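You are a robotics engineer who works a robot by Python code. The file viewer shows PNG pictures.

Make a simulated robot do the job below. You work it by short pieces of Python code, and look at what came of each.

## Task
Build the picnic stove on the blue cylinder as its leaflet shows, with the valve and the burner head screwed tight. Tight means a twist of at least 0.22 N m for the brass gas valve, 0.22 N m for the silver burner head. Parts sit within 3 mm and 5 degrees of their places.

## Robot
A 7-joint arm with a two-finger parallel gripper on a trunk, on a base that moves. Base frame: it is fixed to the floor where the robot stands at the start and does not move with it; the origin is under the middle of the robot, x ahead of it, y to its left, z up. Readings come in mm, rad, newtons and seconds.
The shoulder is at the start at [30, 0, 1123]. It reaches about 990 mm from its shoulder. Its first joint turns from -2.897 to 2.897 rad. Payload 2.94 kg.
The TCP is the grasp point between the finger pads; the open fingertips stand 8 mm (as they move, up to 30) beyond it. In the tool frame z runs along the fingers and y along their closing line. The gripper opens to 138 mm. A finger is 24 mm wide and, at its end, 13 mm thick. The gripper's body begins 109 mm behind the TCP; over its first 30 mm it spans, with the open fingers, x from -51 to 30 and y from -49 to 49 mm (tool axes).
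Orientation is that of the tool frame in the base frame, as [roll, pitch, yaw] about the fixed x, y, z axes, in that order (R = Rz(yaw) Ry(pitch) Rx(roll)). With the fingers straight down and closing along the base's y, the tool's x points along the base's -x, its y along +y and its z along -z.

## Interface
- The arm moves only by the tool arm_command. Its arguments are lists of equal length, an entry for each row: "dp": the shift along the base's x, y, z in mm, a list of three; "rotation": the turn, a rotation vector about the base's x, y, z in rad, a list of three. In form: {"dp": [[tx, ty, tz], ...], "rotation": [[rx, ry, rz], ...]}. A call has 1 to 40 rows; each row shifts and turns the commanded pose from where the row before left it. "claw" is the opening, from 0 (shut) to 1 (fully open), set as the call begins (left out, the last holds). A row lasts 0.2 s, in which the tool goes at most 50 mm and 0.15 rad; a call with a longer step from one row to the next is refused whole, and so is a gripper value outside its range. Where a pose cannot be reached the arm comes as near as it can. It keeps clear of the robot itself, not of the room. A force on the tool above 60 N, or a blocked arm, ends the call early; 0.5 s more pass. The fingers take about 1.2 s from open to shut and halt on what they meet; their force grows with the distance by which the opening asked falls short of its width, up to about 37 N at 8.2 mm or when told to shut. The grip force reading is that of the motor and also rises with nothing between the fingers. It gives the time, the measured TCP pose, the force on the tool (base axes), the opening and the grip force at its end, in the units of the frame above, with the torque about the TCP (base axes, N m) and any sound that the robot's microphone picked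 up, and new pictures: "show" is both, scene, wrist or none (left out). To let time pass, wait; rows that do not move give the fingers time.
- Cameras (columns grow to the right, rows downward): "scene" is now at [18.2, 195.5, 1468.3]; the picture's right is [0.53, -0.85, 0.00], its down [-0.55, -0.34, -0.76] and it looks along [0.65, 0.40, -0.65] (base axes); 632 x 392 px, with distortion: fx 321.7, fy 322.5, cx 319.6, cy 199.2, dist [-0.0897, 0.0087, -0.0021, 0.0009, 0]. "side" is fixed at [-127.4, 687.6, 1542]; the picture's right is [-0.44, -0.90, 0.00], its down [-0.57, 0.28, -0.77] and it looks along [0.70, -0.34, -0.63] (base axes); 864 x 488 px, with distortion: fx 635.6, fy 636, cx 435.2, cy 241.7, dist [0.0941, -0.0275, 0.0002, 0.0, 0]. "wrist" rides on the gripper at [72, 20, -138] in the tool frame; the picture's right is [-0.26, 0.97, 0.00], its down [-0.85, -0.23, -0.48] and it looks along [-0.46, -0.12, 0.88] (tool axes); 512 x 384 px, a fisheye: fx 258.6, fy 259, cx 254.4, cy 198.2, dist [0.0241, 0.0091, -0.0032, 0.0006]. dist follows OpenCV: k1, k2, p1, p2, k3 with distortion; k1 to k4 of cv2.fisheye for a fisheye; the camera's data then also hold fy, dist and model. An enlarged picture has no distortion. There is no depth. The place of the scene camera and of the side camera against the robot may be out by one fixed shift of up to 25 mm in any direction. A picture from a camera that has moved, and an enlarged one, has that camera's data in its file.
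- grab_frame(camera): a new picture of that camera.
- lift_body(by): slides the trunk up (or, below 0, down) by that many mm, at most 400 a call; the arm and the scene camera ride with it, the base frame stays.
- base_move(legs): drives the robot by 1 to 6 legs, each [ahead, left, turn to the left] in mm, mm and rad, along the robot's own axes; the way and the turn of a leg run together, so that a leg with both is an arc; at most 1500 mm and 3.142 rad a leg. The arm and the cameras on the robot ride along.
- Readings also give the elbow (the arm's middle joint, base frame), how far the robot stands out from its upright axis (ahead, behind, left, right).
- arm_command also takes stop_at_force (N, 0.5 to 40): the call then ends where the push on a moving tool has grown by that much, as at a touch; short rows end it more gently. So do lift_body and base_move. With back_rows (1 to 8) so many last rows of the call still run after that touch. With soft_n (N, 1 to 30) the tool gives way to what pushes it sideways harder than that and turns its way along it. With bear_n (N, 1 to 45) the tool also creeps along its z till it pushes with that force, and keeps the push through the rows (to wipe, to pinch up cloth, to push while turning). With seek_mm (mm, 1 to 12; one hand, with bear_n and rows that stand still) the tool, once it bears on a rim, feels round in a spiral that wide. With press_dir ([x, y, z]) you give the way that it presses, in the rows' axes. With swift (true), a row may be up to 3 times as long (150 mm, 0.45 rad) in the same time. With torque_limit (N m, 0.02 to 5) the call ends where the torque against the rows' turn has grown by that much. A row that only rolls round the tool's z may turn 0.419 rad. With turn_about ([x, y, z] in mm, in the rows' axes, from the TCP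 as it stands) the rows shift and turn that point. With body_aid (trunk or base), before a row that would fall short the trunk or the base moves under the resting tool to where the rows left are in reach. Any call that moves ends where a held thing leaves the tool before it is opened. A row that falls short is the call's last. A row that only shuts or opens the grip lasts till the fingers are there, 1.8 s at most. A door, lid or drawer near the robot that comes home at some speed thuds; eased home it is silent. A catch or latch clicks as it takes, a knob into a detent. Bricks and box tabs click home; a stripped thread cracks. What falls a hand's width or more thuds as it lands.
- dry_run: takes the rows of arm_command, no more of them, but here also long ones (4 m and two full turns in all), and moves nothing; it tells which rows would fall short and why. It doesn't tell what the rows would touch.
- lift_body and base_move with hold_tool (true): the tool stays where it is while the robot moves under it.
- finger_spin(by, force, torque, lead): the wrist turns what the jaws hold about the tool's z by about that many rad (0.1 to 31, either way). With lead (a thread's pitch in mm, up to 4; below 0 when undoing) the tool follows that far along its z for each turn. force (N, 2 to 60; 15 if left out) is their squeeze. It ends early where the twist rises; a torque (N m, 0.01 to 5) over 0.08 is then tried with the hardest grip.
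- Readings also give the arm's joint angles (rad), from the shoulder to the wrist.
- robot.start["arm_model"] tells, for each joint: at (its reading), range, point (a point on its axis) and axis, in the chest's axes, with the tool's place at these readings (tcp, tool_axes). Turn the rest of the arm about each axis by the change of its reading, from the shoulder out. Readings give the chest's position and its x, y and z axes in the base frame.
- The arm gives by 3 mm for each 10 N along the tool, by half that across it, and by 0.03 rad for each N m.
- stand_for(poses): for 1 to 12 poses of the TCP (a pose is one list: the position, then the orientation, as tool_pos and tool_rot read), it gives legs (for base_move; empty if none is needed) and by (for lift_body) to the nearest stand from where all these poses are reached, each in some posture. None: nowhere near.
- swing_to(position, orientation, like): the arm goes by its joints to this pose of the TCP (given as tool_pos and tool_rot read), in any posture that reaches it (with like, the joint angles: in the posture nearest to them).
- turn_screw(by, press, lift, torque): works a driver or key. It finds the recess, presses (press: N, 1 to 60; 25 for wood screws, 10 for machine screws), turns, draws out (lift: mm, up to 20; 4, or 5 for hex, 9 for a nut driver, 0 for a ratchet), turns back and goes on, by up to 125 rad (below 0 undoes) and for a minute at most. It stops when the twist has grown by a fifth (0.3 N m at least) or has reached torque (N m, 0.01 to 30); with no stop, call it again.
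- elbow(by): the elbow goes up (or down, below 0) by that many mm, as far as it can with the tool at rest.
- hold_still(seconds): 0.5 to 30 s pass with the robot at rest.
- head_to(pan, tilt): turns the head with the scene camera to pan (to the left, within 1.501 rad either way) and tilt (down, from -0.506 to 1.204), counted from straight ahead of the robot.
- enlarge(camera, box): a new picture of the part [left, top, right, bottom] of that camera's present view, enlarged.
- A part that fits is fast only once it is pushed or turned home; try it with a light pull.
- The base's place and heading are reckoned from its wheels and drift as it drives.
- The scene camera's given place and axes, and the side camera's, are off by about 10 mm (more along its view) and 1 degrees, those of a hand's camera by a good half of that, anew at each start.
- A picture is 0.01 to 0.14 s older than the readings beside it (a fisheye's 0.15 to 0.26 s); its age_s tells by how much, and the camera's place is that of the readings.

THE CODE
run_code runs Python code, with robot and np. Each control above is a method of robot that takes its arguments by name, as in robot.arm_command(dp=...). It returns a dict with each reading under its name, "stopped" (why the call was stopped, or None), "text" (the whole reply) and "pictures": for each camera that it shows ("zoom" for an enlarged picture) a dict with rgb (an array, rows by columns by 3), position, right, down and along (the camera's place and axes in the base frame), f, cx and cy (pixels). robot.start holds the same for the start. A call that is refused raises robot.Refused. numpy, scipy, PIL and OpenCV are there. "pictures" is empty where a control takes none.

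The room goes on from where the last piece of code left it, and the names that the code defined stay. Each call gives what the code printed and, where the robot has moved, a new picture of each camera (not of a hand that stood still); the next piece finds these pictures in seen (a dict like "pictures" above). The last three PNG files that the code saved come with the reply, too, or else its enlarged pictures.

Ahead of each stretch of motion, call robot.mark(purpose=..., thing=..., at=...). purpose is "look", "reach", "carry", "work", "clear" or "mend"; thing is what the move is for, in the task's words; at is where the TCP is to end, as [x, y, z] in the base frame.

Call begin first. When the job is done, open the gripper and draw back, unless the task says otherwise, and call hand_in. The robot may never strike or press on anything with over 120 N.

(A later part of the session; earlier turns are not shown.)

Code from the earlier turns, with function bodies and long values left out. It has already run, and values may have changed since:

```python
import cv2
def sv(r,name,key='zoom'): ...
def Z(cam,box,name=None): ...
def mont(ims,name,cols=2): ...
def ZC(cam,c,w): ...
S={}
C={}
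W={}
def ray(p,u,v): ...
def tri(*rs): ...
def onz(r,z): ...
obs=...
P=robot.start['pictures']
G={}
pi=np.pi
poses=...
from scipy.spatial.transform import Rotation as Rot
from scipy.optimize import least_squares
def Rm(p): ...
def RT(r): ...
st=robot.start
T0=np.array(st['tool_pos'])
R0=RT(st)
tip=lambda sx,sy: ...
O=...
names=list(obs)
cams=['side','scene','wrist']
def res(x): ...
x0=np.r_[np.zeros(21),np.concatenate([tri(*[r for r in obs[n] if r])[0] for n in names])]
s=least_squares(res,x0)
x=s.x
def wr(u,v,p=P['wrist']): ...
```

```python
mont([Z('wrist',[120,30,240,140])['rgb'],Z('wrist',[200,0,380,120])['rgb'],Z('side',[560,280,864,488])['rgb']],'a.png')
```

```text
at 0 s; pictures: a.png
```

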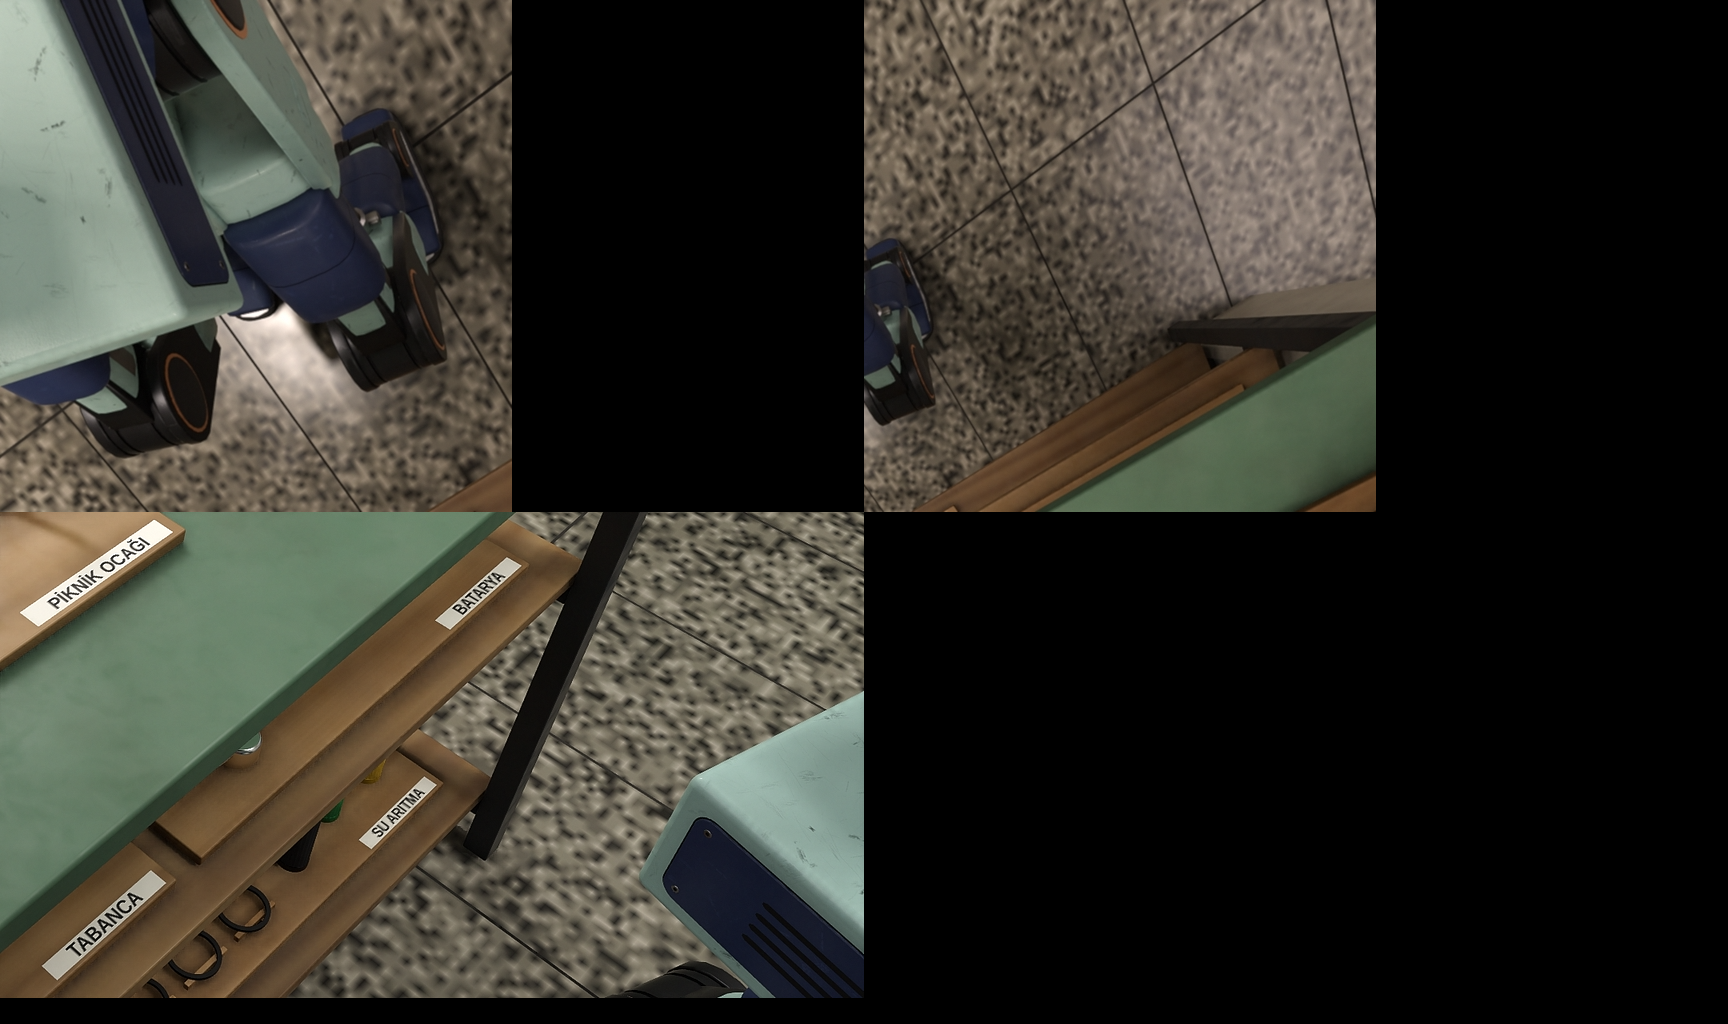

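```python
robot.mark(purpose='reach',thing='red washer and the stove parts on the board',at=[75,578,1222])
r=robot.base_move(legs=[[5,235,0.26]]); print(r['text'])
robot.mark(purpose='look',thing='stove parts on the board',at=list(r['tool_pos']))
r=robot.head_to(pan=-0.05,tilt=0.72); print(r['text']); last=r
```

```text
clock: 3.7
tool_pos: [77.9, 568.5, 1221.7]
tool_rot: [-3.141, -0.001, -2.875]
force: [1.2, 0.5, -0.4]
moment: [-0.05, 0.01, 0.02]
finger_gap: 138.2
grip_force: 0.0
joint angles: [-1.504, -0.141, -0.374, 1.775, -0.052, 1.499, 1.14]
elbow: [16.0, 225.6, 1482.7]
trunk travel left (down, up): [-344.0, 110.0]
robot x, y, heading: [-27.2, 229.1, 0.268]
stands out: [283.0, 283.0, 392.0, 283.0]
chest position: [-26.4, 230.7, 1123.9]
chest axes: [[0.9644, 0.2644, 0.0], [-0.2644, 0.9644, -0.0003], [-0.0001, 0.0003, 1.0]]
head pan, tilt: [0.553, 0.703]
clock: 5.1
tool_pos: [78.2, 568.0, 1221.8]
tool_rot: [3.141, -0.001, -2.875]
force: [0.6, 0.4, 0.0]
moment: [0.02, -0.02, 0.02]
finger_gap: 138.2
grip_force: 0.1
joint angles: [-1.504, -0.141, -0.374, 1.775, -0.052, 1.497, 1.14]
elbow: [19.3, 222.9, 1484.6]
trunk travel left (down, up): [-344.0, 110.0]
robot x, y, heading: [-27.1, 228.8, 0.268]
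stands out: [283.0, 283.0, 391.0, 283.0]
chest position: [-26.2, 230.2, 1123.9]
chest axes: [[0.9645, 0.2642, 0.0], [-0.2642, 0.9645, 0.0], [0.0, 0.0, 1.0]]
head pan, tilt: [-0.051, 0.721]
at 5 s; pictures: scene, wrist, side
```

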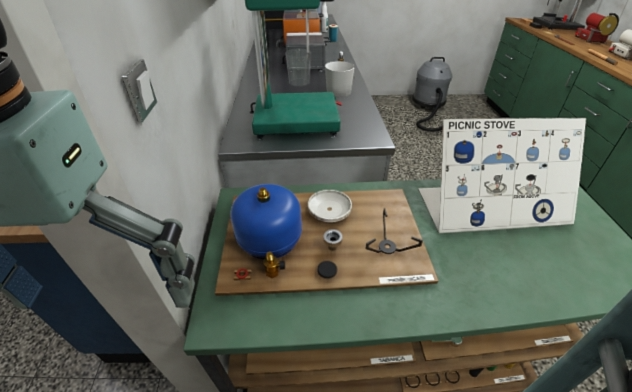

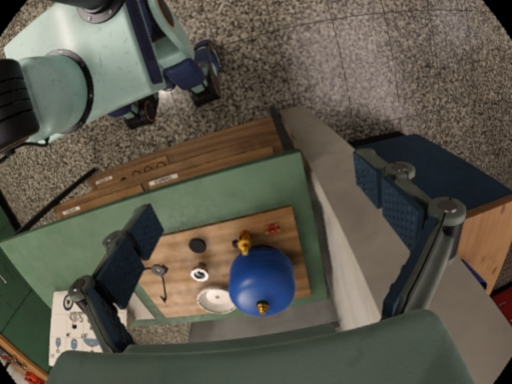

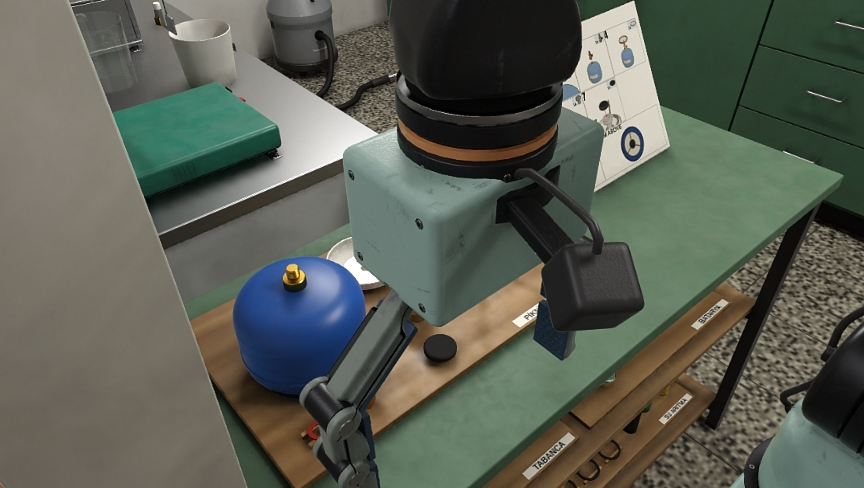

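```python
C2={};W2={};G2={}
for n,c in dict(stud=(290,205),wash=(262,268),burn=(332,253),sup=(395,233)).items(): C2[n]=ZC('scene',c,100)
mont([C2[n]['rgb'] for n in C2],'a.png')
for n,c in dict(wash=(260,235),stud=(255,298),burn=(195,260),dish=(210,295)).items(): W2[n]=Z('wrist',[c[0]-30,c[1]-30,c[0]+30,c[1]+30])
mont([W2[n]['rgb'] for n in W2],'b.png')
G2['s']=ZC('side',(555,335),144);G2['c1']=ZC('scene',(175,280),100);G2['c2']=ZC('scene',(50,280),100);G2['l']=ZC('scene',(512,190),150)
mont([G2[n]['rgb'] for n in G2],'c.png')
pose2=last; P2=dict(seen)
print({k:v for k,v in C2['stud'].items() if k!='rgb'});print({k:v for k,v in W2['stud'].items() if k!='rgb'});print({k:v for k,v in G2['s'].items() if k!='rgb'})
```

```text
{'position': array([ -27.2,  364.6, 1466.8]), 'right': array([ 0.2146, -0.9767,  0.    ]), 'down': array([-0.6448, -0.1417, -0.7511]), 'along': array([ 0.7336,  0.1612, -0.6602]), 'f': 2011.8, 'cx': 502.9, 'cy': 157.9, 'age_s': 0.026}
{'position': array([   4. ,  568.9, 1359.4]), 'right': array([-0.0015,  1.    ,  0.0002]), 'down': array([0.879 , 0.0012, 0.4769]), 'along': array([ 0.4769,  0.0009, -0.879 ]), 'f': 1892.8, 'cx': 250.7, 'cy': -522.3, 'age_s': 0.234}
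{'position': array([-127.5,  687.6, 1542. ]), 'right': array([-0.4363, -0.8998,  0.    ]), 'down': array([-0.5687,  0.2758, -0.7749]), 'along': array([ 0.6972, -0.3381, -0.6321]), 'f': 3805.4, 'cx': -279.7, 'cy': -311.9, 'age_s': 0.036}
at 5 s; pictures: a.png, b.png, c.png
```

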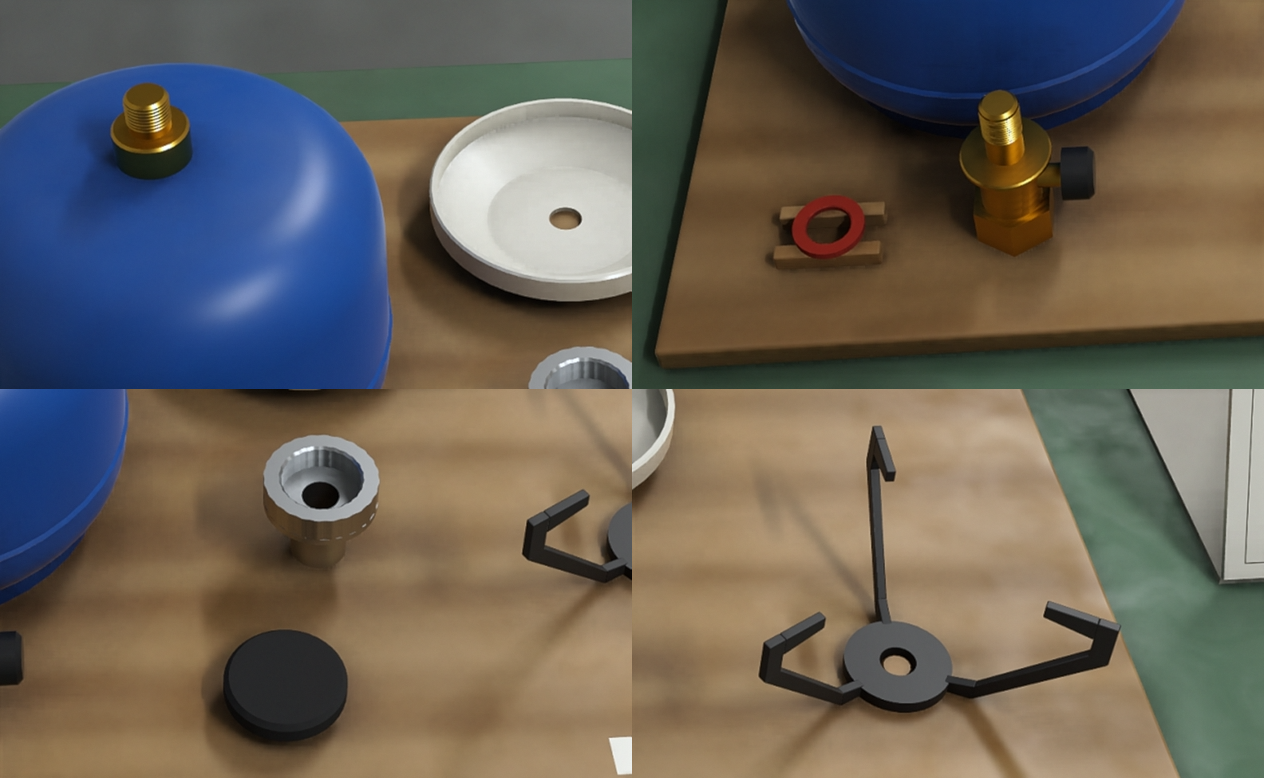

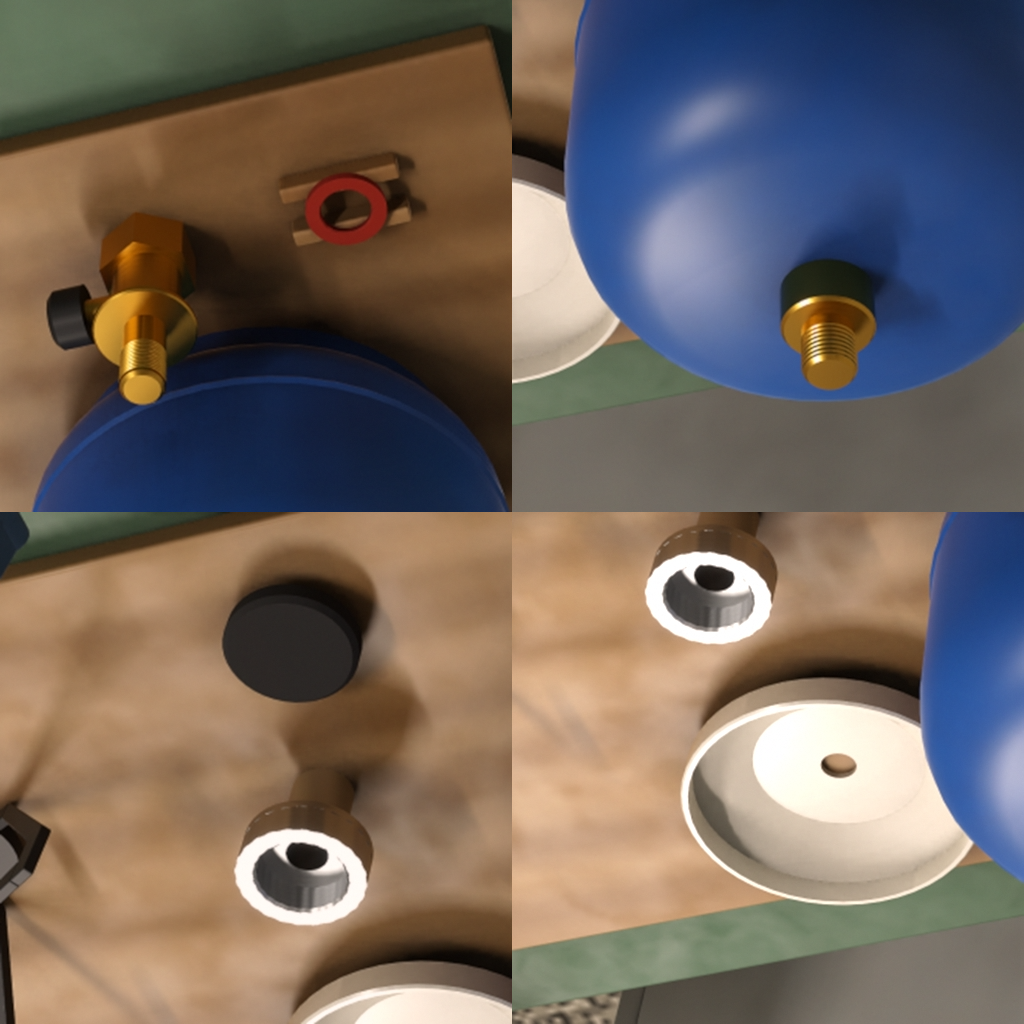

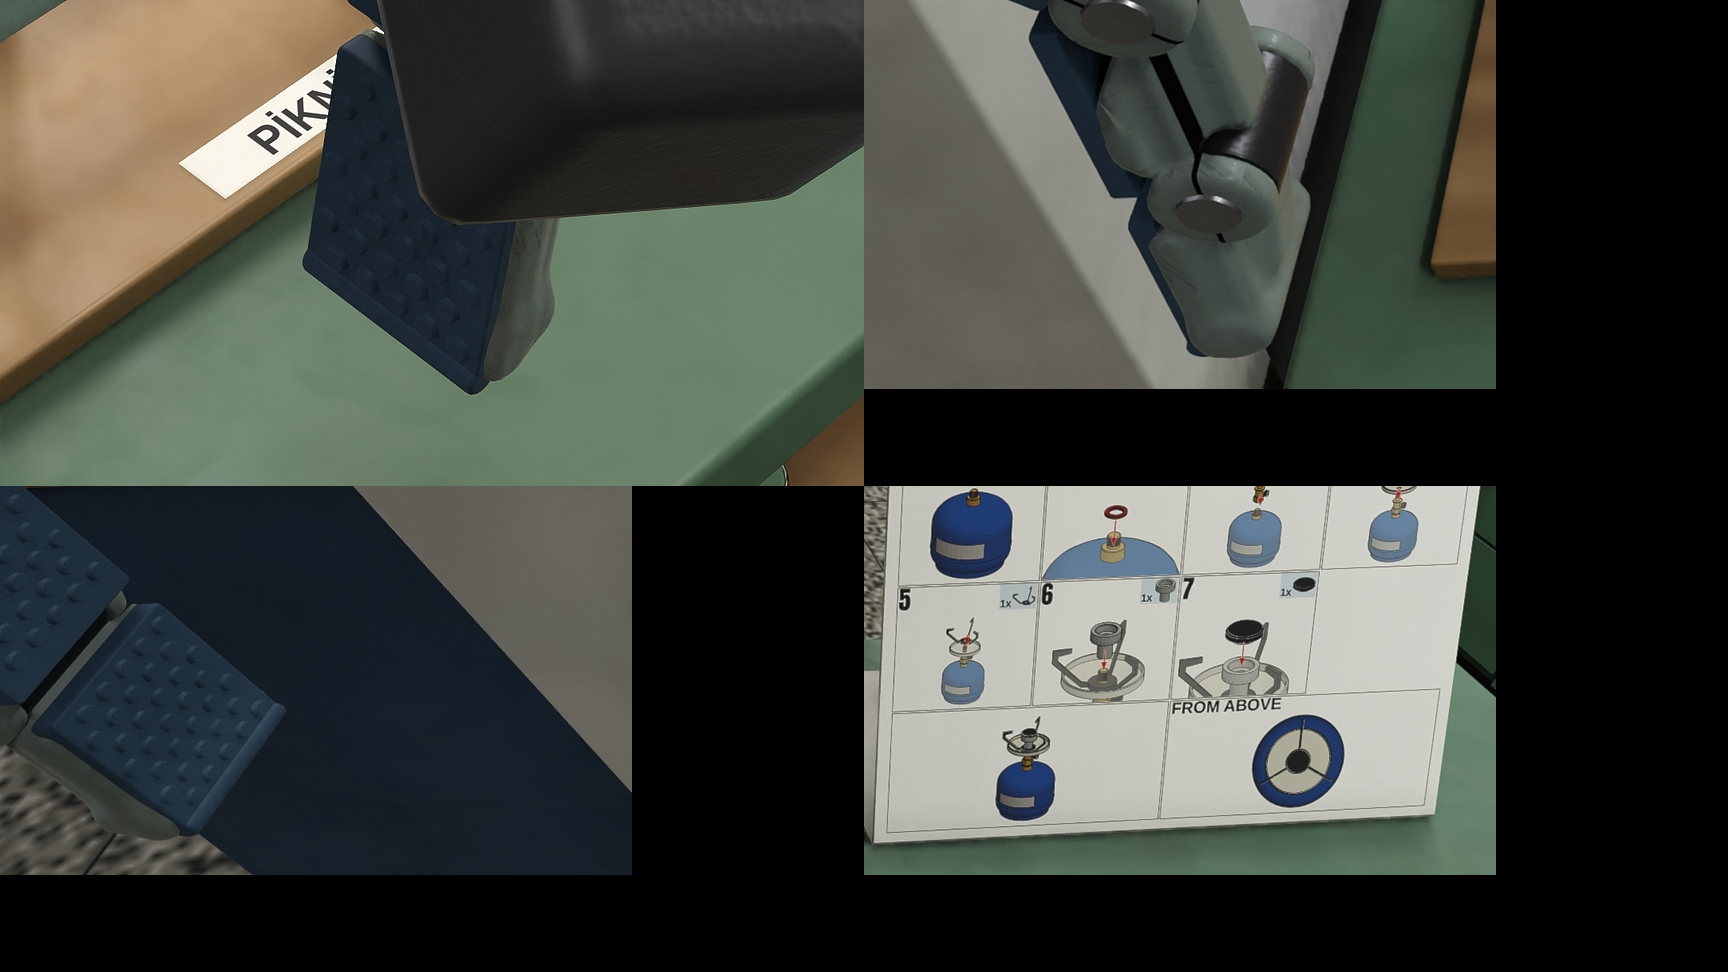

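```python
OB=[]  # cam, epoch, pic, u, v, target(name or xyz), sigma mm
def add(cam,ep,p,u,v,t,s=0.4): OB.append((cam,ep,Rm(p),ray(p,u,v),t,s))
for c,p,u,v,X in O: add(c,1,p,u,v,X,0.8)
for n,p,u,v in [('wash',S['wash'],429,234),('dish',S['dish'],432,277),('burn',S['burn'],382,94),('cap',S['burn'],523,384),('sup',S['sup'],383,338),('stud',S['stud'],419,180),('valve',S['valve'],400,123)]: add('side',2,p,u,v,n)
for n,p,u,v in [('wash',C['wash'],236,191),('dish',C['dish'],350,207),('burn',C['burn'],357,108),('cap',C['burn'],261,278),('stud',C['stud'],309,105),('valve',C['wash'],378,122)]: add('scene',1,p,u,v,n,0.6)
for n,p,u,v in [('wash',W['wash'],249,253),('dish',W['dish'],228,243),('burn',W['burn'],259,352),('cap',W['burn'],217,168),('sup',W['sup'],268,223)]: add('wrist',1,p,u,v,n,0.7)
for n,p,u,v in [('wash',C2['wash'],196,224),('dish',C2['stud'],565.5,218),('burn',C2['burn'],321,89),('cap',C2['burn'],285,287),('sup',C2['sup'],266,272),('stud',C2['stud'],146,96),('valve',C2['wash'],367,102)]: add('scene',2,p,u,v,n,0.5)
for n,p,u,v in [('wash',W2['wash'],346,211),('dish',W2['dish'],327,253),('burn',W2['burn'],301,365),('cap',W2['burn'],289,138),('stud',W2['stud'],317,372),('valve',W2['wash'],143,388)]: add('wrist',2,p,u,v,n,0.5)
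def tl(r,v): return np.array(r['tool_pos'])+RT(r)@np.array(v,float)
add('side',2,G2['s'],473,393,tl(pose2,[11.5,-69.1,8]),.8);add('side',2,G2['s'],303,265,tl(pose2,[-11.5,-69.1,8]),.8)
add('scene',2,G2['c1'],327,352,tl(pose2,[11.5,-69.1,8]),.8);add('scene',2,G2['c2'],196,348,tl(pose2,[11.5,69.1,8]),.8);add('scene',2,G2['c2'],286,223,tl(pose2,[-11.5,69.1,8]),.8)
CAL=np.zeros(24)
def corr(x,cam,ep,Rc,r):
    i=cams.index(cam); o=r[0]+Rc@x[6*i:6*i+3]+(x[18:21] if i<2 else 0); d=Rc@Rot.from_rotvec(x[6*i+3:6*i+6]).as_matrix()@Rc.T@r[1]
    if ep==1 or cam=='side':
        Q=Rot.from_rotvec([0,0,x[23]]).as_matrix(); o=Q@o+[x[21],x[22],0]; d=Q@d
    return o,d
PT={}
def BA(show=True):
    global CAL
    names=sorted({o[4] for o in OB if isinstance(o[4],str)})
    def res(x):
        out=[]
        for cam,ep,Rc,r,t,s in OB:
            X=x[24+3*names.index(t):][:3] if isinstance(t,str) else t
            o,d=corr(x,cam,ep,Rc,r); out+=list(np.cross(X-o,d)/s)
        for i in range(3): out+=list(x[6*i:6*i+3]/(np.array([6,6,12]) if i<2 else np.array([3.5,3.5,6])))+list(x[6*i+3:6*i+6]/(0.012 if i<2 else 0.007))
        return np.array(out+list(x[18:21]/12)+list(x[21:24]/[5,5,0.01]))
    x0=np.r_[CAL,np.concatenate([tri(*[o[3] for o in OB if isinstance(o[4],str) and o[4]==n])[0] for n in names])]
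    s=least_squares(res,x0); CAL=s.x[:24]; sd=np.sqrt(np.diag(np.linalg.inv(s.jac.T@s.jac)))
    for j,n in enumerate(names):
        PT[n]=s.x[24+3*j:27+3*j]
        if show: print(n,PT[n].round(1),sd[24+3*j:27+3*j].round(1))
    if show:
        print(s.cost);print(CAL.reshape(4,6))
        print([(o[0],o[4] if isinstance(o[4],str) else 'tip',round(float(np.linalg.norm(s.fun[3*k:3*k+3])*o[5]),1)) for k,o in enumerate(OB) if np.linalg.norm(s.fun[3*k:3*k+3])*o[5]>0.6])
BA()
def cam_of(cam,p):
    Rc=Rm(p); o=None;cols=[]
    for k in range(3):
        o,d=corr(CAL,cam,2,Rc,(np.array(p['position'],float),Rc[:,k])); cols.append(d)
    return o,np.array(cols).T
def cray(cam,p,u,v): return corr(CAL,cam,2,Rm(p),ray(p,u,v))
def proj(cam,p,X):
    o,Rc=cam_of(cam,p); q=(np.atleast_2d(X)-o)@np.linalg.inv(Rc).T
    return np.c_[p['cx']+p['f']*q[:,0]/q[:,2],p['cy']+p['f']*q[:,1]/q[:,2]]
```

```text
burn [496.4 424.3 877.5] [2.6 1.2 3. ]
cap [419.5 423.4 850.8] [2.2 1.1 2.9]
dish [630.9 456.9 839.4] [3.8 1.5 3.8]
stud [495.3 589.3 998.9] [2.5 1.4 2.5]
sup [523.6 288.7 842.6] [3.3 1.3 3.7]
valve [390.9 548.4 906.5] [2.  1.3 2.6]
wash [366.8 614.  847.4] [2.2 1.6 3. ]
12.850742355667272
[[ -0.9365   3.4568  11.551    0.      -0.0096   0.0044]
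 [  8.205   -0.1705  -9.1792  -0.0012   0.0064   0.0053]
 [ -0.2221  -1.6511  -2.9596   0.0004   0.0018   0.0028]
 [  5.5487  -7.6819 -10.4337   2.066    0.2596   0.0066]]
[('side', 'tip', 1.4), ('scene', 'tip', 1.0), ('scene', 'tip', 0.7), ('wrist', 'tip', 0.7), ('wrist', 'tip', 0.9), ('side', 'tip', 0.8)]
at 5 s; pictures: none, as the robot has not moved
```

```python
def circ(cam,p,ax,pts,z0):
    rs=[cray(cam,p,*q) for q in pts]
    f=lambda x:[np.linalg.norm(onz(r,x[0])[:2]-ax[:2])-x[1] for r in rs]
    s=least_squares(f,[z0,10]); return s.x.round(1),np.abs(s.fun).max().round(1)
def ring(c,r,n=90):
    t=np.linspace(0,2*pi,n); return np.array(c)+r*np.c_[np.cos(t),np.sin(t),0*t]
def over(cam,p,curves,sc=1,gain=1):
    im=cv2.resize(np.clip(p['rgb']*float(gain),0,255).astype(np.uint8),None,fx=sc,fy=sc,interpolation=cv2.INTER_CUBIC)
    for c in curves:
        q=(proj(cam,p,c)+.5)*sc-.5; cv2.polylines(im,[(q*16).round().astype(np.int32)],False,(0,255,0),1,cv2.LINE_AA,4)
    return im
print('collar top',circ('side',S['stud'],PT['stud'],[(360,243),(499,232),(430,283),(380,272),(480,265),(478,200)],985))
print('collar base',circ('side',S['stud'],PT['stud'],[(370,290),(506,275),(437,327),(395,319),(485,312)],970))
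print('stud chamfer',circ('side',S['stud'],PT['stud'],[(379,188),(461,182),(420,211),(419,158)],998))
print('wash top',circ('side',S['wash'],PT['wash'],[(363,243),(496,226),(437,179),(420,290)],847),circ('side',S['wash'],PT['wash'],[(388,240),(472,230),(435,200),(425,270)],847))
print('wash bot',circ('side',S['wash'],PT['wash'],[(364,252),(497,235),(422,299)],845))
print('valve flange',circ('side',S['valve'],PT['valve'],[(332,218),(491,206),(412,275),(450,153),(355,258),(470,253)],880))
print('valve stud base',circ('side',S['valve'],PT['valve'],[(379,212),(443,208),(411,236)],880))
print('valve stud top',circ('side',S['valve'],PT['valve'],[(365,132),(437,126),(400,101),(402,157)],900))
print('dish rim',circ('side',S['dish'],PT['dish'],[(199,222),(655,212),(440,79),(440,379),(600,312),(270,123)],860))
print('dish rim low',circ('side',S['dish'],PT['dish'],[(655,250),(440,408),(600,343)],850))
print('dish flat',circ('side',S['dish'],PT['dish'],[(303,270),(564,268),(440,192),(500,345)],840))
print('dish hole',circ('side',S['dish'],PT['dish'],[(405,278),(459,276),(432,259),(432,295)],840))
print('burn top',circ('side',S['burn'],PT['burn'],[(287,94),(476,94),(382,28),(382,160)],877),circ('side',S['burn'],PT['burn'],[(314,94),(449,94),(382,46),(382,141)],877))
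print('burn low',circ('side',S['burn'],PT['burn'],[(290,135),(476,130),(384,198)],865),circ('side',S['burn'],PT['burn'],[(340,215),(432,213),(386,246)],840))
print('burn hole',circ('side',S['burn'],PT['burn'],[(352,124),(413,124),(383,104)],865))
print('cap top',circ('side',S['burn'],PT['cap'],[(430,384),(615,384),(523,314),(523,453)],850),circ('side',S['burn'],PT['cap'],[(423,392),(623,392),(523,466)],850),circ('side',S['burn'],PT['cap'],[(423,408),(623,408),(523,482)],845))
print('sup hub',circ('side',S['sup'],PT['sup'],[(301,338),(466,338),(383,284),(390,394)],842),circ('side',S['sup'],PT['sup'],[(355,338),(411,338),(383,319),(383,357)],842),circ('side',S['sup'],PT['sup'],[(466,354),(390,410),(440,395)],838))
def t2(a,b,c=None):
    rs=[cray('side',S['sup'],*a),cray('scene',C2['sup'],b[0]-632,b[1]-389)]
    if c: rs.append(corr(CAL,'wrist',1,Rm(W['sup']),ray(W['sup'],c[0]-512,c[1]-512)))
    X,e=tri(*rs); d=X-PT['sup']; print(X,e,'r',np.hypot(*d[:2]).round(1),'ang',np.degrees(np.arctan2(d[1],d[0])).round(1),'dz',d[2].round(1))
t2((261,77),(890,473),(849,900));t2((190,29),(877,427),(877,947));t2((581,139),(1048,604),(670,828));t2((683,128),(1118,627),(603,829));t2((339,290),(823,615),(864,739));t2((308,360),(767,646),(903,691))
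t2((303,272),(881,599),(812,787));t2((498,315),(974,684),(707,737))
for a,b in [((1197,280),(780,215)),((1240,337),(775,259)),((1406,226),(880,252)),((1342,156),(884,203)),((1357,172),(886,211)),((1394,211),(879,243))]:
    X,e=tri(cray('side',S['wash'],a[0]-864,a[1]),cray('scene',C2['wash'],b[0]-632,b[1])); Y=onz(cray('side',S['wash'],a[0]-864,a[1]),844.4)-PT['wash']
    print('rail',X,e,Rot.from_rotvec([0,0,-0.25]).apply(Y).round(1))
```

```text
collar top (array([983.1,  14.3]), np.float64(0.5))
collar base (array([970.6,  14.3]), np.float64(0.5))
stud chamfer (array([998. ,   8.4]), np.float64(0.0))
wash top (array([847. ,  13.4]), np.float64(0.3)) (array([846.6,   8.5]), np.float64(0.3))
wash bot (array([844.3,  13.5]), np.float64(0.0))
valve flange (array([878.4,  16.7]), np.float64(0.6))
valve stud base (array([878.5,   6.7]), np.float64(0.0))
valve stud top (array([904.8,   7.4]), np.float64(0.2))
dish rim (array([859.3,  61.5]), np.float64(1.3))
dish rim low (array([847.9,  60.6]), np.float64(0.6))
dish flat (array([839.9,  35.1]), np.float64(0.7))
dish hole (array([839.3,   7.3]), np.float64(0.1))
burn top (array([877.9,  22.8]), np.float64(0.1)) (array([877.9,  16.3]), np.float64(0.1))
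burn low (array([865. ,  22.6]), np.float64(0.1)) (array([836.7,  11.4]), np.float64(0.1))
burn hole (array([866.9,   7.4]), np.float64(0.2))
cap top (array([851.6,  21.3]), np.float64(0.3)) (array([849.4,  23.2]), np.float64(0.1)) (array([844. ,  23.3]), np.float64(0.1))
sup hub (array([842.7,  21.7]), np.float64(0.2)) (array([842.7,   7.4]), np.float64(0.1)) (array([837.6,  22.1]), np.float64(0.3))
[566.5 303.1 904.6] [1.2, 0.6, 1.1] r 45.3 ang 18.5 dz 62.0
[595.4 309.5 903.1] [0.9, 0.5, 0.5] r 74.8 ang 16.1 dz 60.5
[508.9 241.2 904.4] [0.9, 0.6, 0.3] r 49.7 ang -107.2 dz 61.8
[501.3 215.8 905.3] [0.8, 0.2, 0.6] r 76.3 ang -107.0 dz 62.7
[487.  323.5 902.6] [0.7, 0.7, 0.2] r 50.5 ang 136.4 dz 60.0
[468.4 342.2 902. ] [0.5, 0.4, 0.3] r 76.8 ang 135.9 dz 59.4
[550.5 297.8 848.5] [0.8, 0.1, 0.7] r 28.4 ang 18.6 dz 5.9
[512.8 259.2 848. ] [1.0, 0.3, 0.8] r 31.4 ang -110.1 dz 5.4
rail [368.2 634.7 843.5] [0.8, 0.8] [ 4.9 20.1 -3. ]
rail [352.4 630.3 840.5] [0.2, 0.2] [-12.2  20.3  -3. ]
rail [361.6 592.  842.7] [0.1, 0.1] [-11.6 -19.6  -3. ]
rail [383.2 598.6 843. ] [0.3, 0.3] [ 11.5 -18.6  -3. ]
rail [380.  596.9 841.5] [0.4, 0.4] [  6.1 -18.9  -3. ]
rail [364.6 593.2 844.4] [0.2, 0.2] [ -7.  -19.7  -3. ]
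at 5 s; pictures: none, as the robot has not moved
```

```python
TH=0.255
U=np.array([np.cos(TH),np.sin(TH),0]);V=np.array([-np.sin(TH),np.cos(TH),0]);EZ=np.array([0,0,1.])
uv=lambda X:np.array([X@U,X@V,X[2]]).round(1)
c1=lambda cam,p,u,v:corr(CAL,cam,1,Rm(p),ray(p,u,v))
print('switch',uv(tri(c1('scene',P['scene'],185,74),cray('scene',P2['scene'],146,91))[0]))
a=onz(cray('wrist',W2['wash'],489,39),837.5);b=onz(cray('side',P['side'],582,288),837.5);print('board',uv(a),uv(b),np.arctan2(b[0]-a[0],a[1]-b[1]))
for q in [(300,152),(328,298),(310,175),(334,298)]: print('table/wall',uv(onz(cray('wrist',P2['wrist'],*q),826)))
for n in PT: print(n,uv(PT[n]))
cy=Z('side',[200,250,420,410])
cs=[ring([*PT['stud'][:2],z],r) for z,r in [(838,74),(865,83),(915,81),(940,73),(960,50)]]
vx=PT['valve'][:2]
kn=lambda rr,z,r:np.array([np.r_[vx,z]-V*rr+r*(U*np.cos(t)+EZ*np.sin(t)) for t in np.linspace(0,2*pi,60)])
hexa=lambda z,r:np.array([np.r_[vx,z]+r*(U*np.cos(t)+V*np.sin(t)) for t in np.linspace(0,2*pi,7)])
vc=[kn(23,865,10.5),kn(33,865,10.5),hexa(837.5,17),hexa(853.5,17),ring([*vx,878.5],17),ring([*vx,876],17)]
mont([over('side',S['stud'],cs),over('side',S['valve'],cs+vc),over('scene',C2['stud'],cs),over('scene',C2['wash'],cs+vc),over('wrist',W2['stud'],cs),over('wrist',W2['wash'],cs+vc)],'a.png')
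```

```text
switch [ 620.6  628.4 1239.9]
board [463.5 559.1 837.5] [469.9  52.4 837.5] 0.26781261320343186
table/wall [340.  603.8 826. ]
table/wall [846.1 617.9 826. ]
table/wall [399.7 616.4 826. ]
table/wall [853.7 637.9 826. ]
burn [587.3 285.4 877.5]
cap [512.7 303.8 850.8]
dish [725.8 283.  839.4]
stud [627.9 445.3 998.9]
sup [579.5 147.3 842.6]
valve [516.6 432.  906.5]
wash [509.8 501.6 847.4]
at 5 s; pictures: a.png
```

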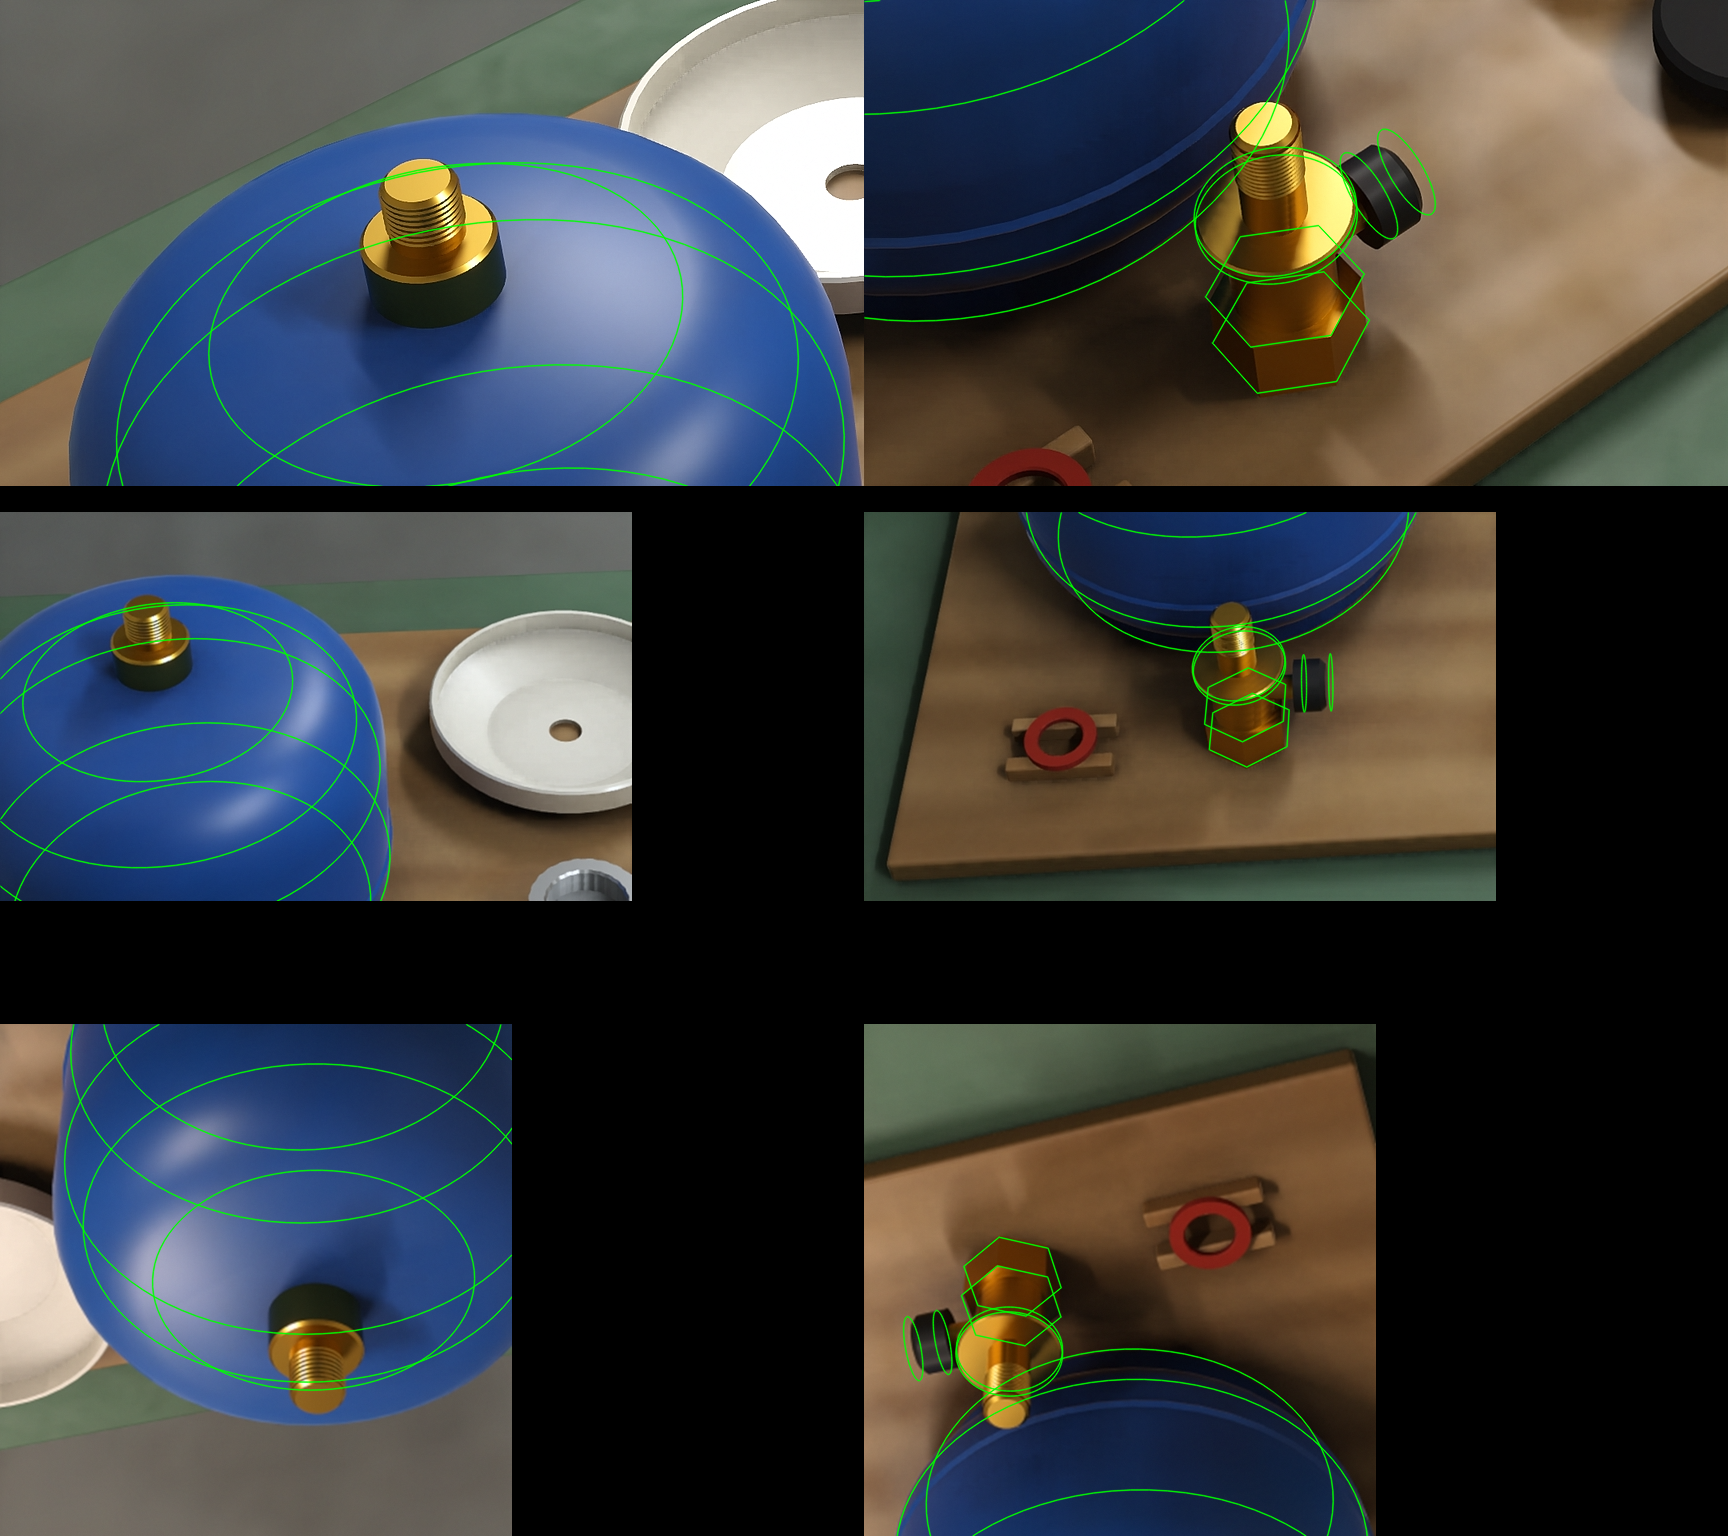

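```python
TH=0.265
U=np.array([np.cos(TH),np.sin(TH),0]);V=np.array([-np.sin(TH),np.cos(TH),0])
def intool(r,X): return (RT(r).T@(np.array(X)-np.array(r['tool_pos'])))
def onplane(ry,p0,n):
    o,d=ry; return o+d*((p0-o)@n)/(d@n)
X,e=tri(cray('side',G['s1'],477,243),c1('scene',G['c1'],247,171),c1('wrist',G['w1'],386,203))
Q=Rot.from_rotvec([0,0,CAL[23]]).as_matrix(); print(intool(st,Q.T@(X-[CAL[21],CAL[22],0])),e)
for q in [(345,214),(414,200),(410,220),(283,195),(252,20),(333,10),(326,30)]:
    print(q,intool(pose2,onplane(cray('scene',G2['c1'],*q),tl(pose2,[12,0,0]),RT(pose2)[:,0])).round(1))
def Rdown(yaw): return Rot.from_euler('xyz',[pi,0,yaw])
cmdP=np.array(last['tool_pos'],float); cmdR=Rot.from_euler('xyz',last['tool_rot']); cmdY=last['tool_rot'][2]
from scipy.interpolate import CubicSpline, PchipInterpolator
def plan(pts,yaw=None,step=35,rstep=0.13,n=None):
    W_=np.vstack([cmdP]+[np.array(p,float) for p in pts])
    if len(W_)>2:
        for it in range(4):
            N=[W_[0]]
            for i in range(1,len(W_)-1):
                a,b=W_[i-1]-W_[i],W_[i+1]-W_[i]
                N+=[W_[i]+a*min(.25,25/np.linalg.norm(a)),W_[i]+b*min(.25,25/np.linalg.norm(b))]
            W_=np.array(N+[W_[-1]])
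    s=np.r_[0,np.cumsum(np.linalg.norm(np.diff(W_,axis=0),axis=1))]+np.arange(len(W_))*1e-9
    dy=0 if yaw is None else yaw-cmdY
    if n is None: n=int(np.ceil(max(s[-1]/step,abs(dy)/rstep,0.1)))+1
    w=np.ones(n); 
    if n>2: w[0]=w[-1]=0.5
    t=np.r_[0,np.cumsum(w)]/w.sum()
    Pp=np.array([np.interp(t*s[-1],s,W_[:,k]) for k in range(3)]).T
    return np.diff(Pp,axis=0).tolist(),[[0,0,float(d*dy)] for d in np.diff(t)]
def brief(r):
    print({k:(np.round(r[k],3).tolist() if k!='stopped' else r[k]) for k in ('stopped','clock','tool_pos','tool_rot','force','moment','finger_gap','grip_force','joint angles','elbow','chest position') if k in r})
    ex=[l for l in r['text'].split('\n') if l.split(':')[0] not in st]
    if ex: print('  >>',ex)
def go(pts,yaw=None,gap=None,step=35,rstep=0.13,n=None,hold=0,**kw):
    global cmdP,cmdY,last
    dp,ro=plan(pts,yaw,step,rstep,n)
    dp+=[[0,0,0]]*hold; ro+=[[0,0,0]]*hold
    if gap is not None: kw['claw']=gap/138.2
    last=robot.arm_command(dp=dp,rotation=ro,**kw); brief(last)
    cmdP=np.array(pts[-1],float)
    if yaw is not None: cmdY=yaw
    if last['stopped']: cmdP=np.array(last['tool_pos'],float)
    return last
wz=PT['wash']
dp,ro=plan([[*wz[:2],1030],[*wz[:2],868]],TH-pi/2); print(robot.dry_run(dp=dp,rotation=ro)['text'])
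for t in ([*PT['stud'][:2],1170],[*PT['dish'][:2],860]):
    dp,ro=plan([t]); print(robot.dry_run(dp=dp,rotation=ro)['text'])
```

```text
[ 13.6176  80.4976 -28.5672] [0.3, 0.2, 0.1]
(345, 214) [ 12.  -82.3 -27.4]
(414, 200) [ 12.  -91.9 -29.8]
(410, 220) [ 12.  -90.2 -25.3]
(283, 195) [ 12.  -75.8 -32.3]
(252, 20) [ 12.  -83.2 -67.4]
(333, 10) [ 12.  -92.9 -68.6]
(326, 30) [ 12.  -91.1 -65. ]
every row is in reach
would fall short: row 11, 12, 13, 14 (row 11: joint 1 at its end (1 is at the shoulder); short by 10.0 mm and 0.017 rad; another posture of the arm reaches the last pose; with body_aid the robot looks for a place from which the rows are in reach)
every row is in reach
at 5 s; pictures: scene, wrist, side
```

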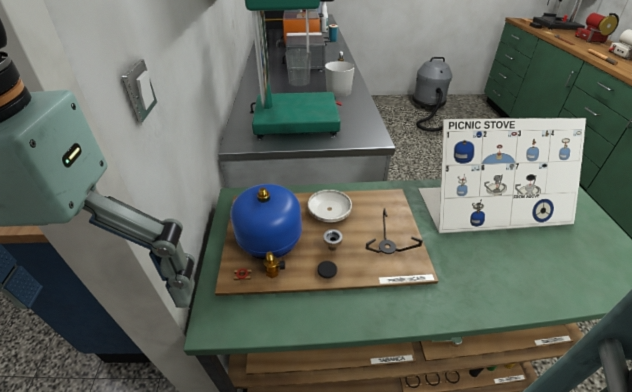

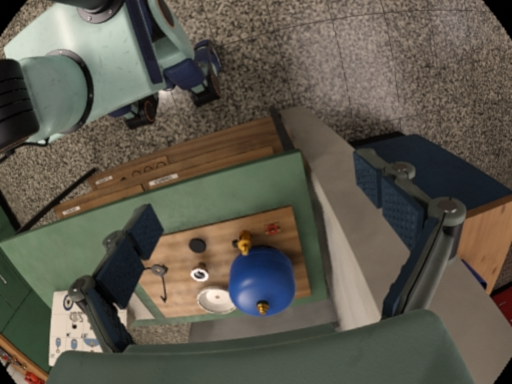

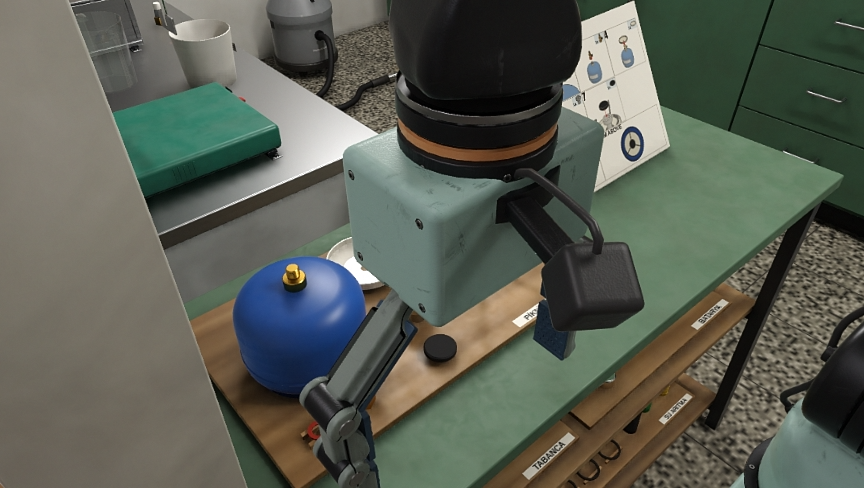

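```python
AM=st['arm_model']
def FK(q,r=None,all=False):
    r=r or last
    R=np.eye(3);t=np.zeros(3);pts=[]
    for i in range(7):
        p=np.array(AM['point'][i]);a=np.array(AM['axis'][i]);a=a/np.linalg.norm(a)
        pts.append(R@p+t)
        Ri=Rot.from_rotvec(a*(q[i]-AM['at'][i])).as_matrix()
        t=t+R@(p-Ri@p);R=R@Ri
    Cx=np.array(r['chest axes']).T;c=np.array(r['chest position'])
    T=c+Cx@(R@np.array(AM['tcp'])+t);Rt=Cx@R@np.array(AM['tool_axes']).T
    return (T,Rt,[c+Cx@p for p in pts]) if all else (T,Rt)
print(FK(last['joint angles']))
def IK(p,yaw,q0,j1=None):
    Rg=Rdown(yaw).as_matrix()
    def f(q):
        T,R=FK(q); return np.r_[T-p,300*Rot.from_matrix(R@Rg.T).as_rotvec(),0.01*(q-q0),0 if j1 is None else 10*(q[0]-j1)]
    s=least_squares(f,q0,bounds=np.array(AM['range']).T); return s.x,s.cost
tgt=np.r_[wz[:2],1085]-25*U-20*V
for j1 in (-0.5,-0.2,0.1,0.3):
    q,c=IK(tgt,TH-pi/2,np.array([j1,.7,.5,1.4,0,1,-1.]),j1); print(j1,q.round(2),round(c,3),'elbow',uv(FK(q,all=True)[2][3]))
    q0=np.array(last['joint angles'])
    print([ (uv(FK(q0+(q-q0)*t)[0]).round().tolist(),round(float(np.degrees(np.arccos(-FK(q0+(q-q0)*t)[1][2,2]*.99999))))) for t in (0,.25,.5,.75,1)])
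sx=PT['stud'][:2]
chain=[([*wz[:2],1030],TH-pi/2),([*wz[:2],868],TH-pi/2),([*wz[:2],1050],TH-pi/2),([*sx,1040],TH-pi),([*PT['valve'][:2],1050],TH-pi),([*PT['valve'][:2],910],TH-pi),([*PT['valve'][:2],1090],TH-pi),([*sx,1090],TH-pi),([*PT['dish'][:2],1090],TH-pi),([*PT['dish'][:2],860],TH-pi),([*PT['dish'][:2],1100],TH-pi),([*sx,1170],TH-pi),([*PT['sup'][:2],900],TH-pi)]
pp=cmdP;yy=cmdY;dp=[];ro=[]
for p,y in chain: dp.append((np.array(p)-pp).tolist());ro.append([0,0,y-yy]);pp=np.array(p);yy=y
print(robot.dry_run(dp=dp,rotation=ro)['text'])
```

```text
(array([  78.9218,  568.6486, 1221.4426]), array([[-0.9653, -0.2614,  0.0006],
       [-0.2614,  0.9653,  0.0011],
       [-0.0009,  0.0009, -1.    ]]))
-0.5 [-0.5   0.34  0.03  1.6  -0.01  1.2  -1.03] 0.0 elbow [ 198.5  303.7 1451.7]
[([225.0, 528.0, 1221.0], 0), ([286.0, 539.0, 1198.0], 2), ([353.0, 536.0, 1166.0], 3), ([423.0, 515.0, 1128.0], 2), ([490.0, 476.0, 1085.0], 0)]
-0.2 [-0.2   0.37  0.42  1.6  -0.16  1.21 -0.92] 0.0 elbow [ 216.9  274.5 1449. ]
[([225.0, 528.0, 1221.0], 0), ([287.0, 539.0, 1196.0], 4), ([355.0, 534.0, 1161.0], 6), ([424.0, 513.0, 1122.0], 4), ([490.0, 476.0, 1085.0], 0)]
0.1 [ 0.1   0.45  0.84  1.6  -0.35  1.25 -0.76] 0.0 elbow [ 244.9  237.2 1437.5]
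[([225.0, 528.0, 1221.0], 0), ([288.0, 538.0, 1189.0], 7), ([356.0, 533.0, 1147.0], 10), ([424.0, 512.0, 1106.0], 7), ([490.0, 476.0, 1085.0], 0)]
0.3 [ 0.3   0.63  1.22  1.6  -0.6   1.34 -0.57] 0.0 elbow [ 285.2  195.2 1408.8]
[([225.0, 528.0, 1221.0], 0), ([287.0, 537.0, 1176.0], 12), ([354.0, 530.0, 1121.0], 16), ([418.0, 511.0, 1082.0], 12), ([490.0, 476.0, 1085.0], 0)]
would fall short: row 4, 8, 9, 11, 12, 13 (row 4: joint 1 at its end (1 is at the shoulder); short by 39.0 mm and 0.489 rad; another posture of the arm reaches the last pose; with body_aid the robot looks for a place from which the rows are in reach)
at 5 s; pictures: scene, wrist, side
```

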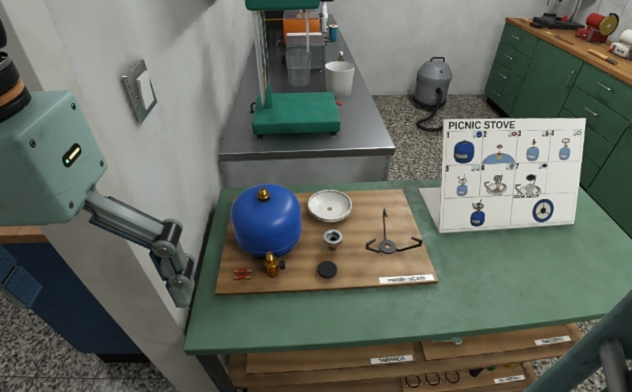

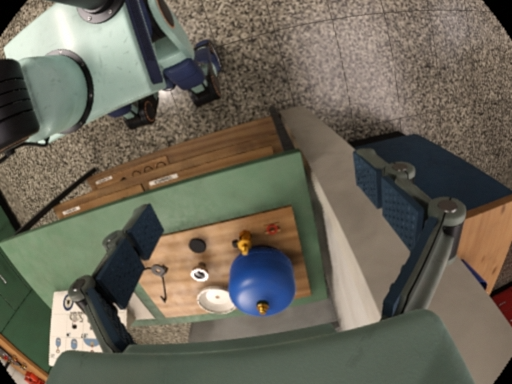

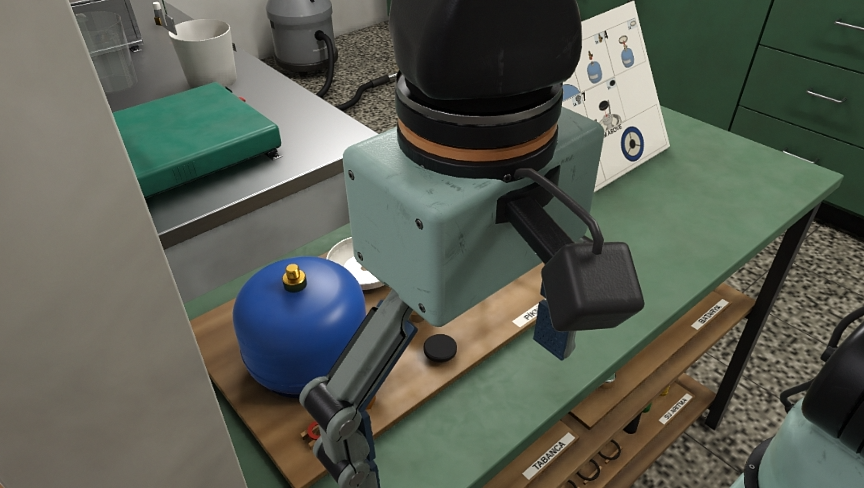

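```python
tgt=455*U+440*V+1090*EZ
body=np.array([[sx_,sy_,z_] for sx_ in(-51,30) for sy_ in(-49,49) for z_ in(-109,-170)]+[[a_,b_,-60] for a_ in(-14,14) for b_ in(-93,93)]+[[55*np.cos(t),55*np.sin(t),-290] for t in np.arange(0,6.28,.5)]+[[100,40,-150]])
for j1 in (-0.2,0.1,0.3):
    q,c=IK(tgt,TH-pi/2,np.array([j1,.7,.5,1.4,0,1,-1.]),j1); print(j1,q.round(2),round(c,3),'elbow',uv(FK(q,all=True)[2][3]))
    out=[]
    for t in np.linspace(0,1,11):
        T,R=FK(q0+(q-q0)*t);B=T+body@R.T
        out.append(int(np.hypot(np.maximum(0,375-B@U),np.maximum(0,600-B@V)).min()))
    print(out)
```

```text
-0.2 [-0.2   0.22  0.34  1.77 -0.08  1.17 -1.  ] 0.0 elbow [ 170.6  262.4 1468.2]
[101, 88, 75, 60, 43, 33, 31, 37, 55, 80, 105]
0.1 [ 0.1   0.26  0.7   1.77 -0.18  1.18 -0.91] 0.0 elbow [ 184.9  239.6 1464.9]
[101, 89, 76, 59, 40, 25, 25, 32, 52, 76, 105]
0.3 [ 0.3   0.33  0.97  1.77 -0.29  1.2  -0.82] 0.0 elbow [ 200.9  216.9 1458.8]
[101, 89, 76, 59, 38, 17, 13, 24, 46, 72, 105]
at 5 s; pictures: none, as the robot has not moved
```

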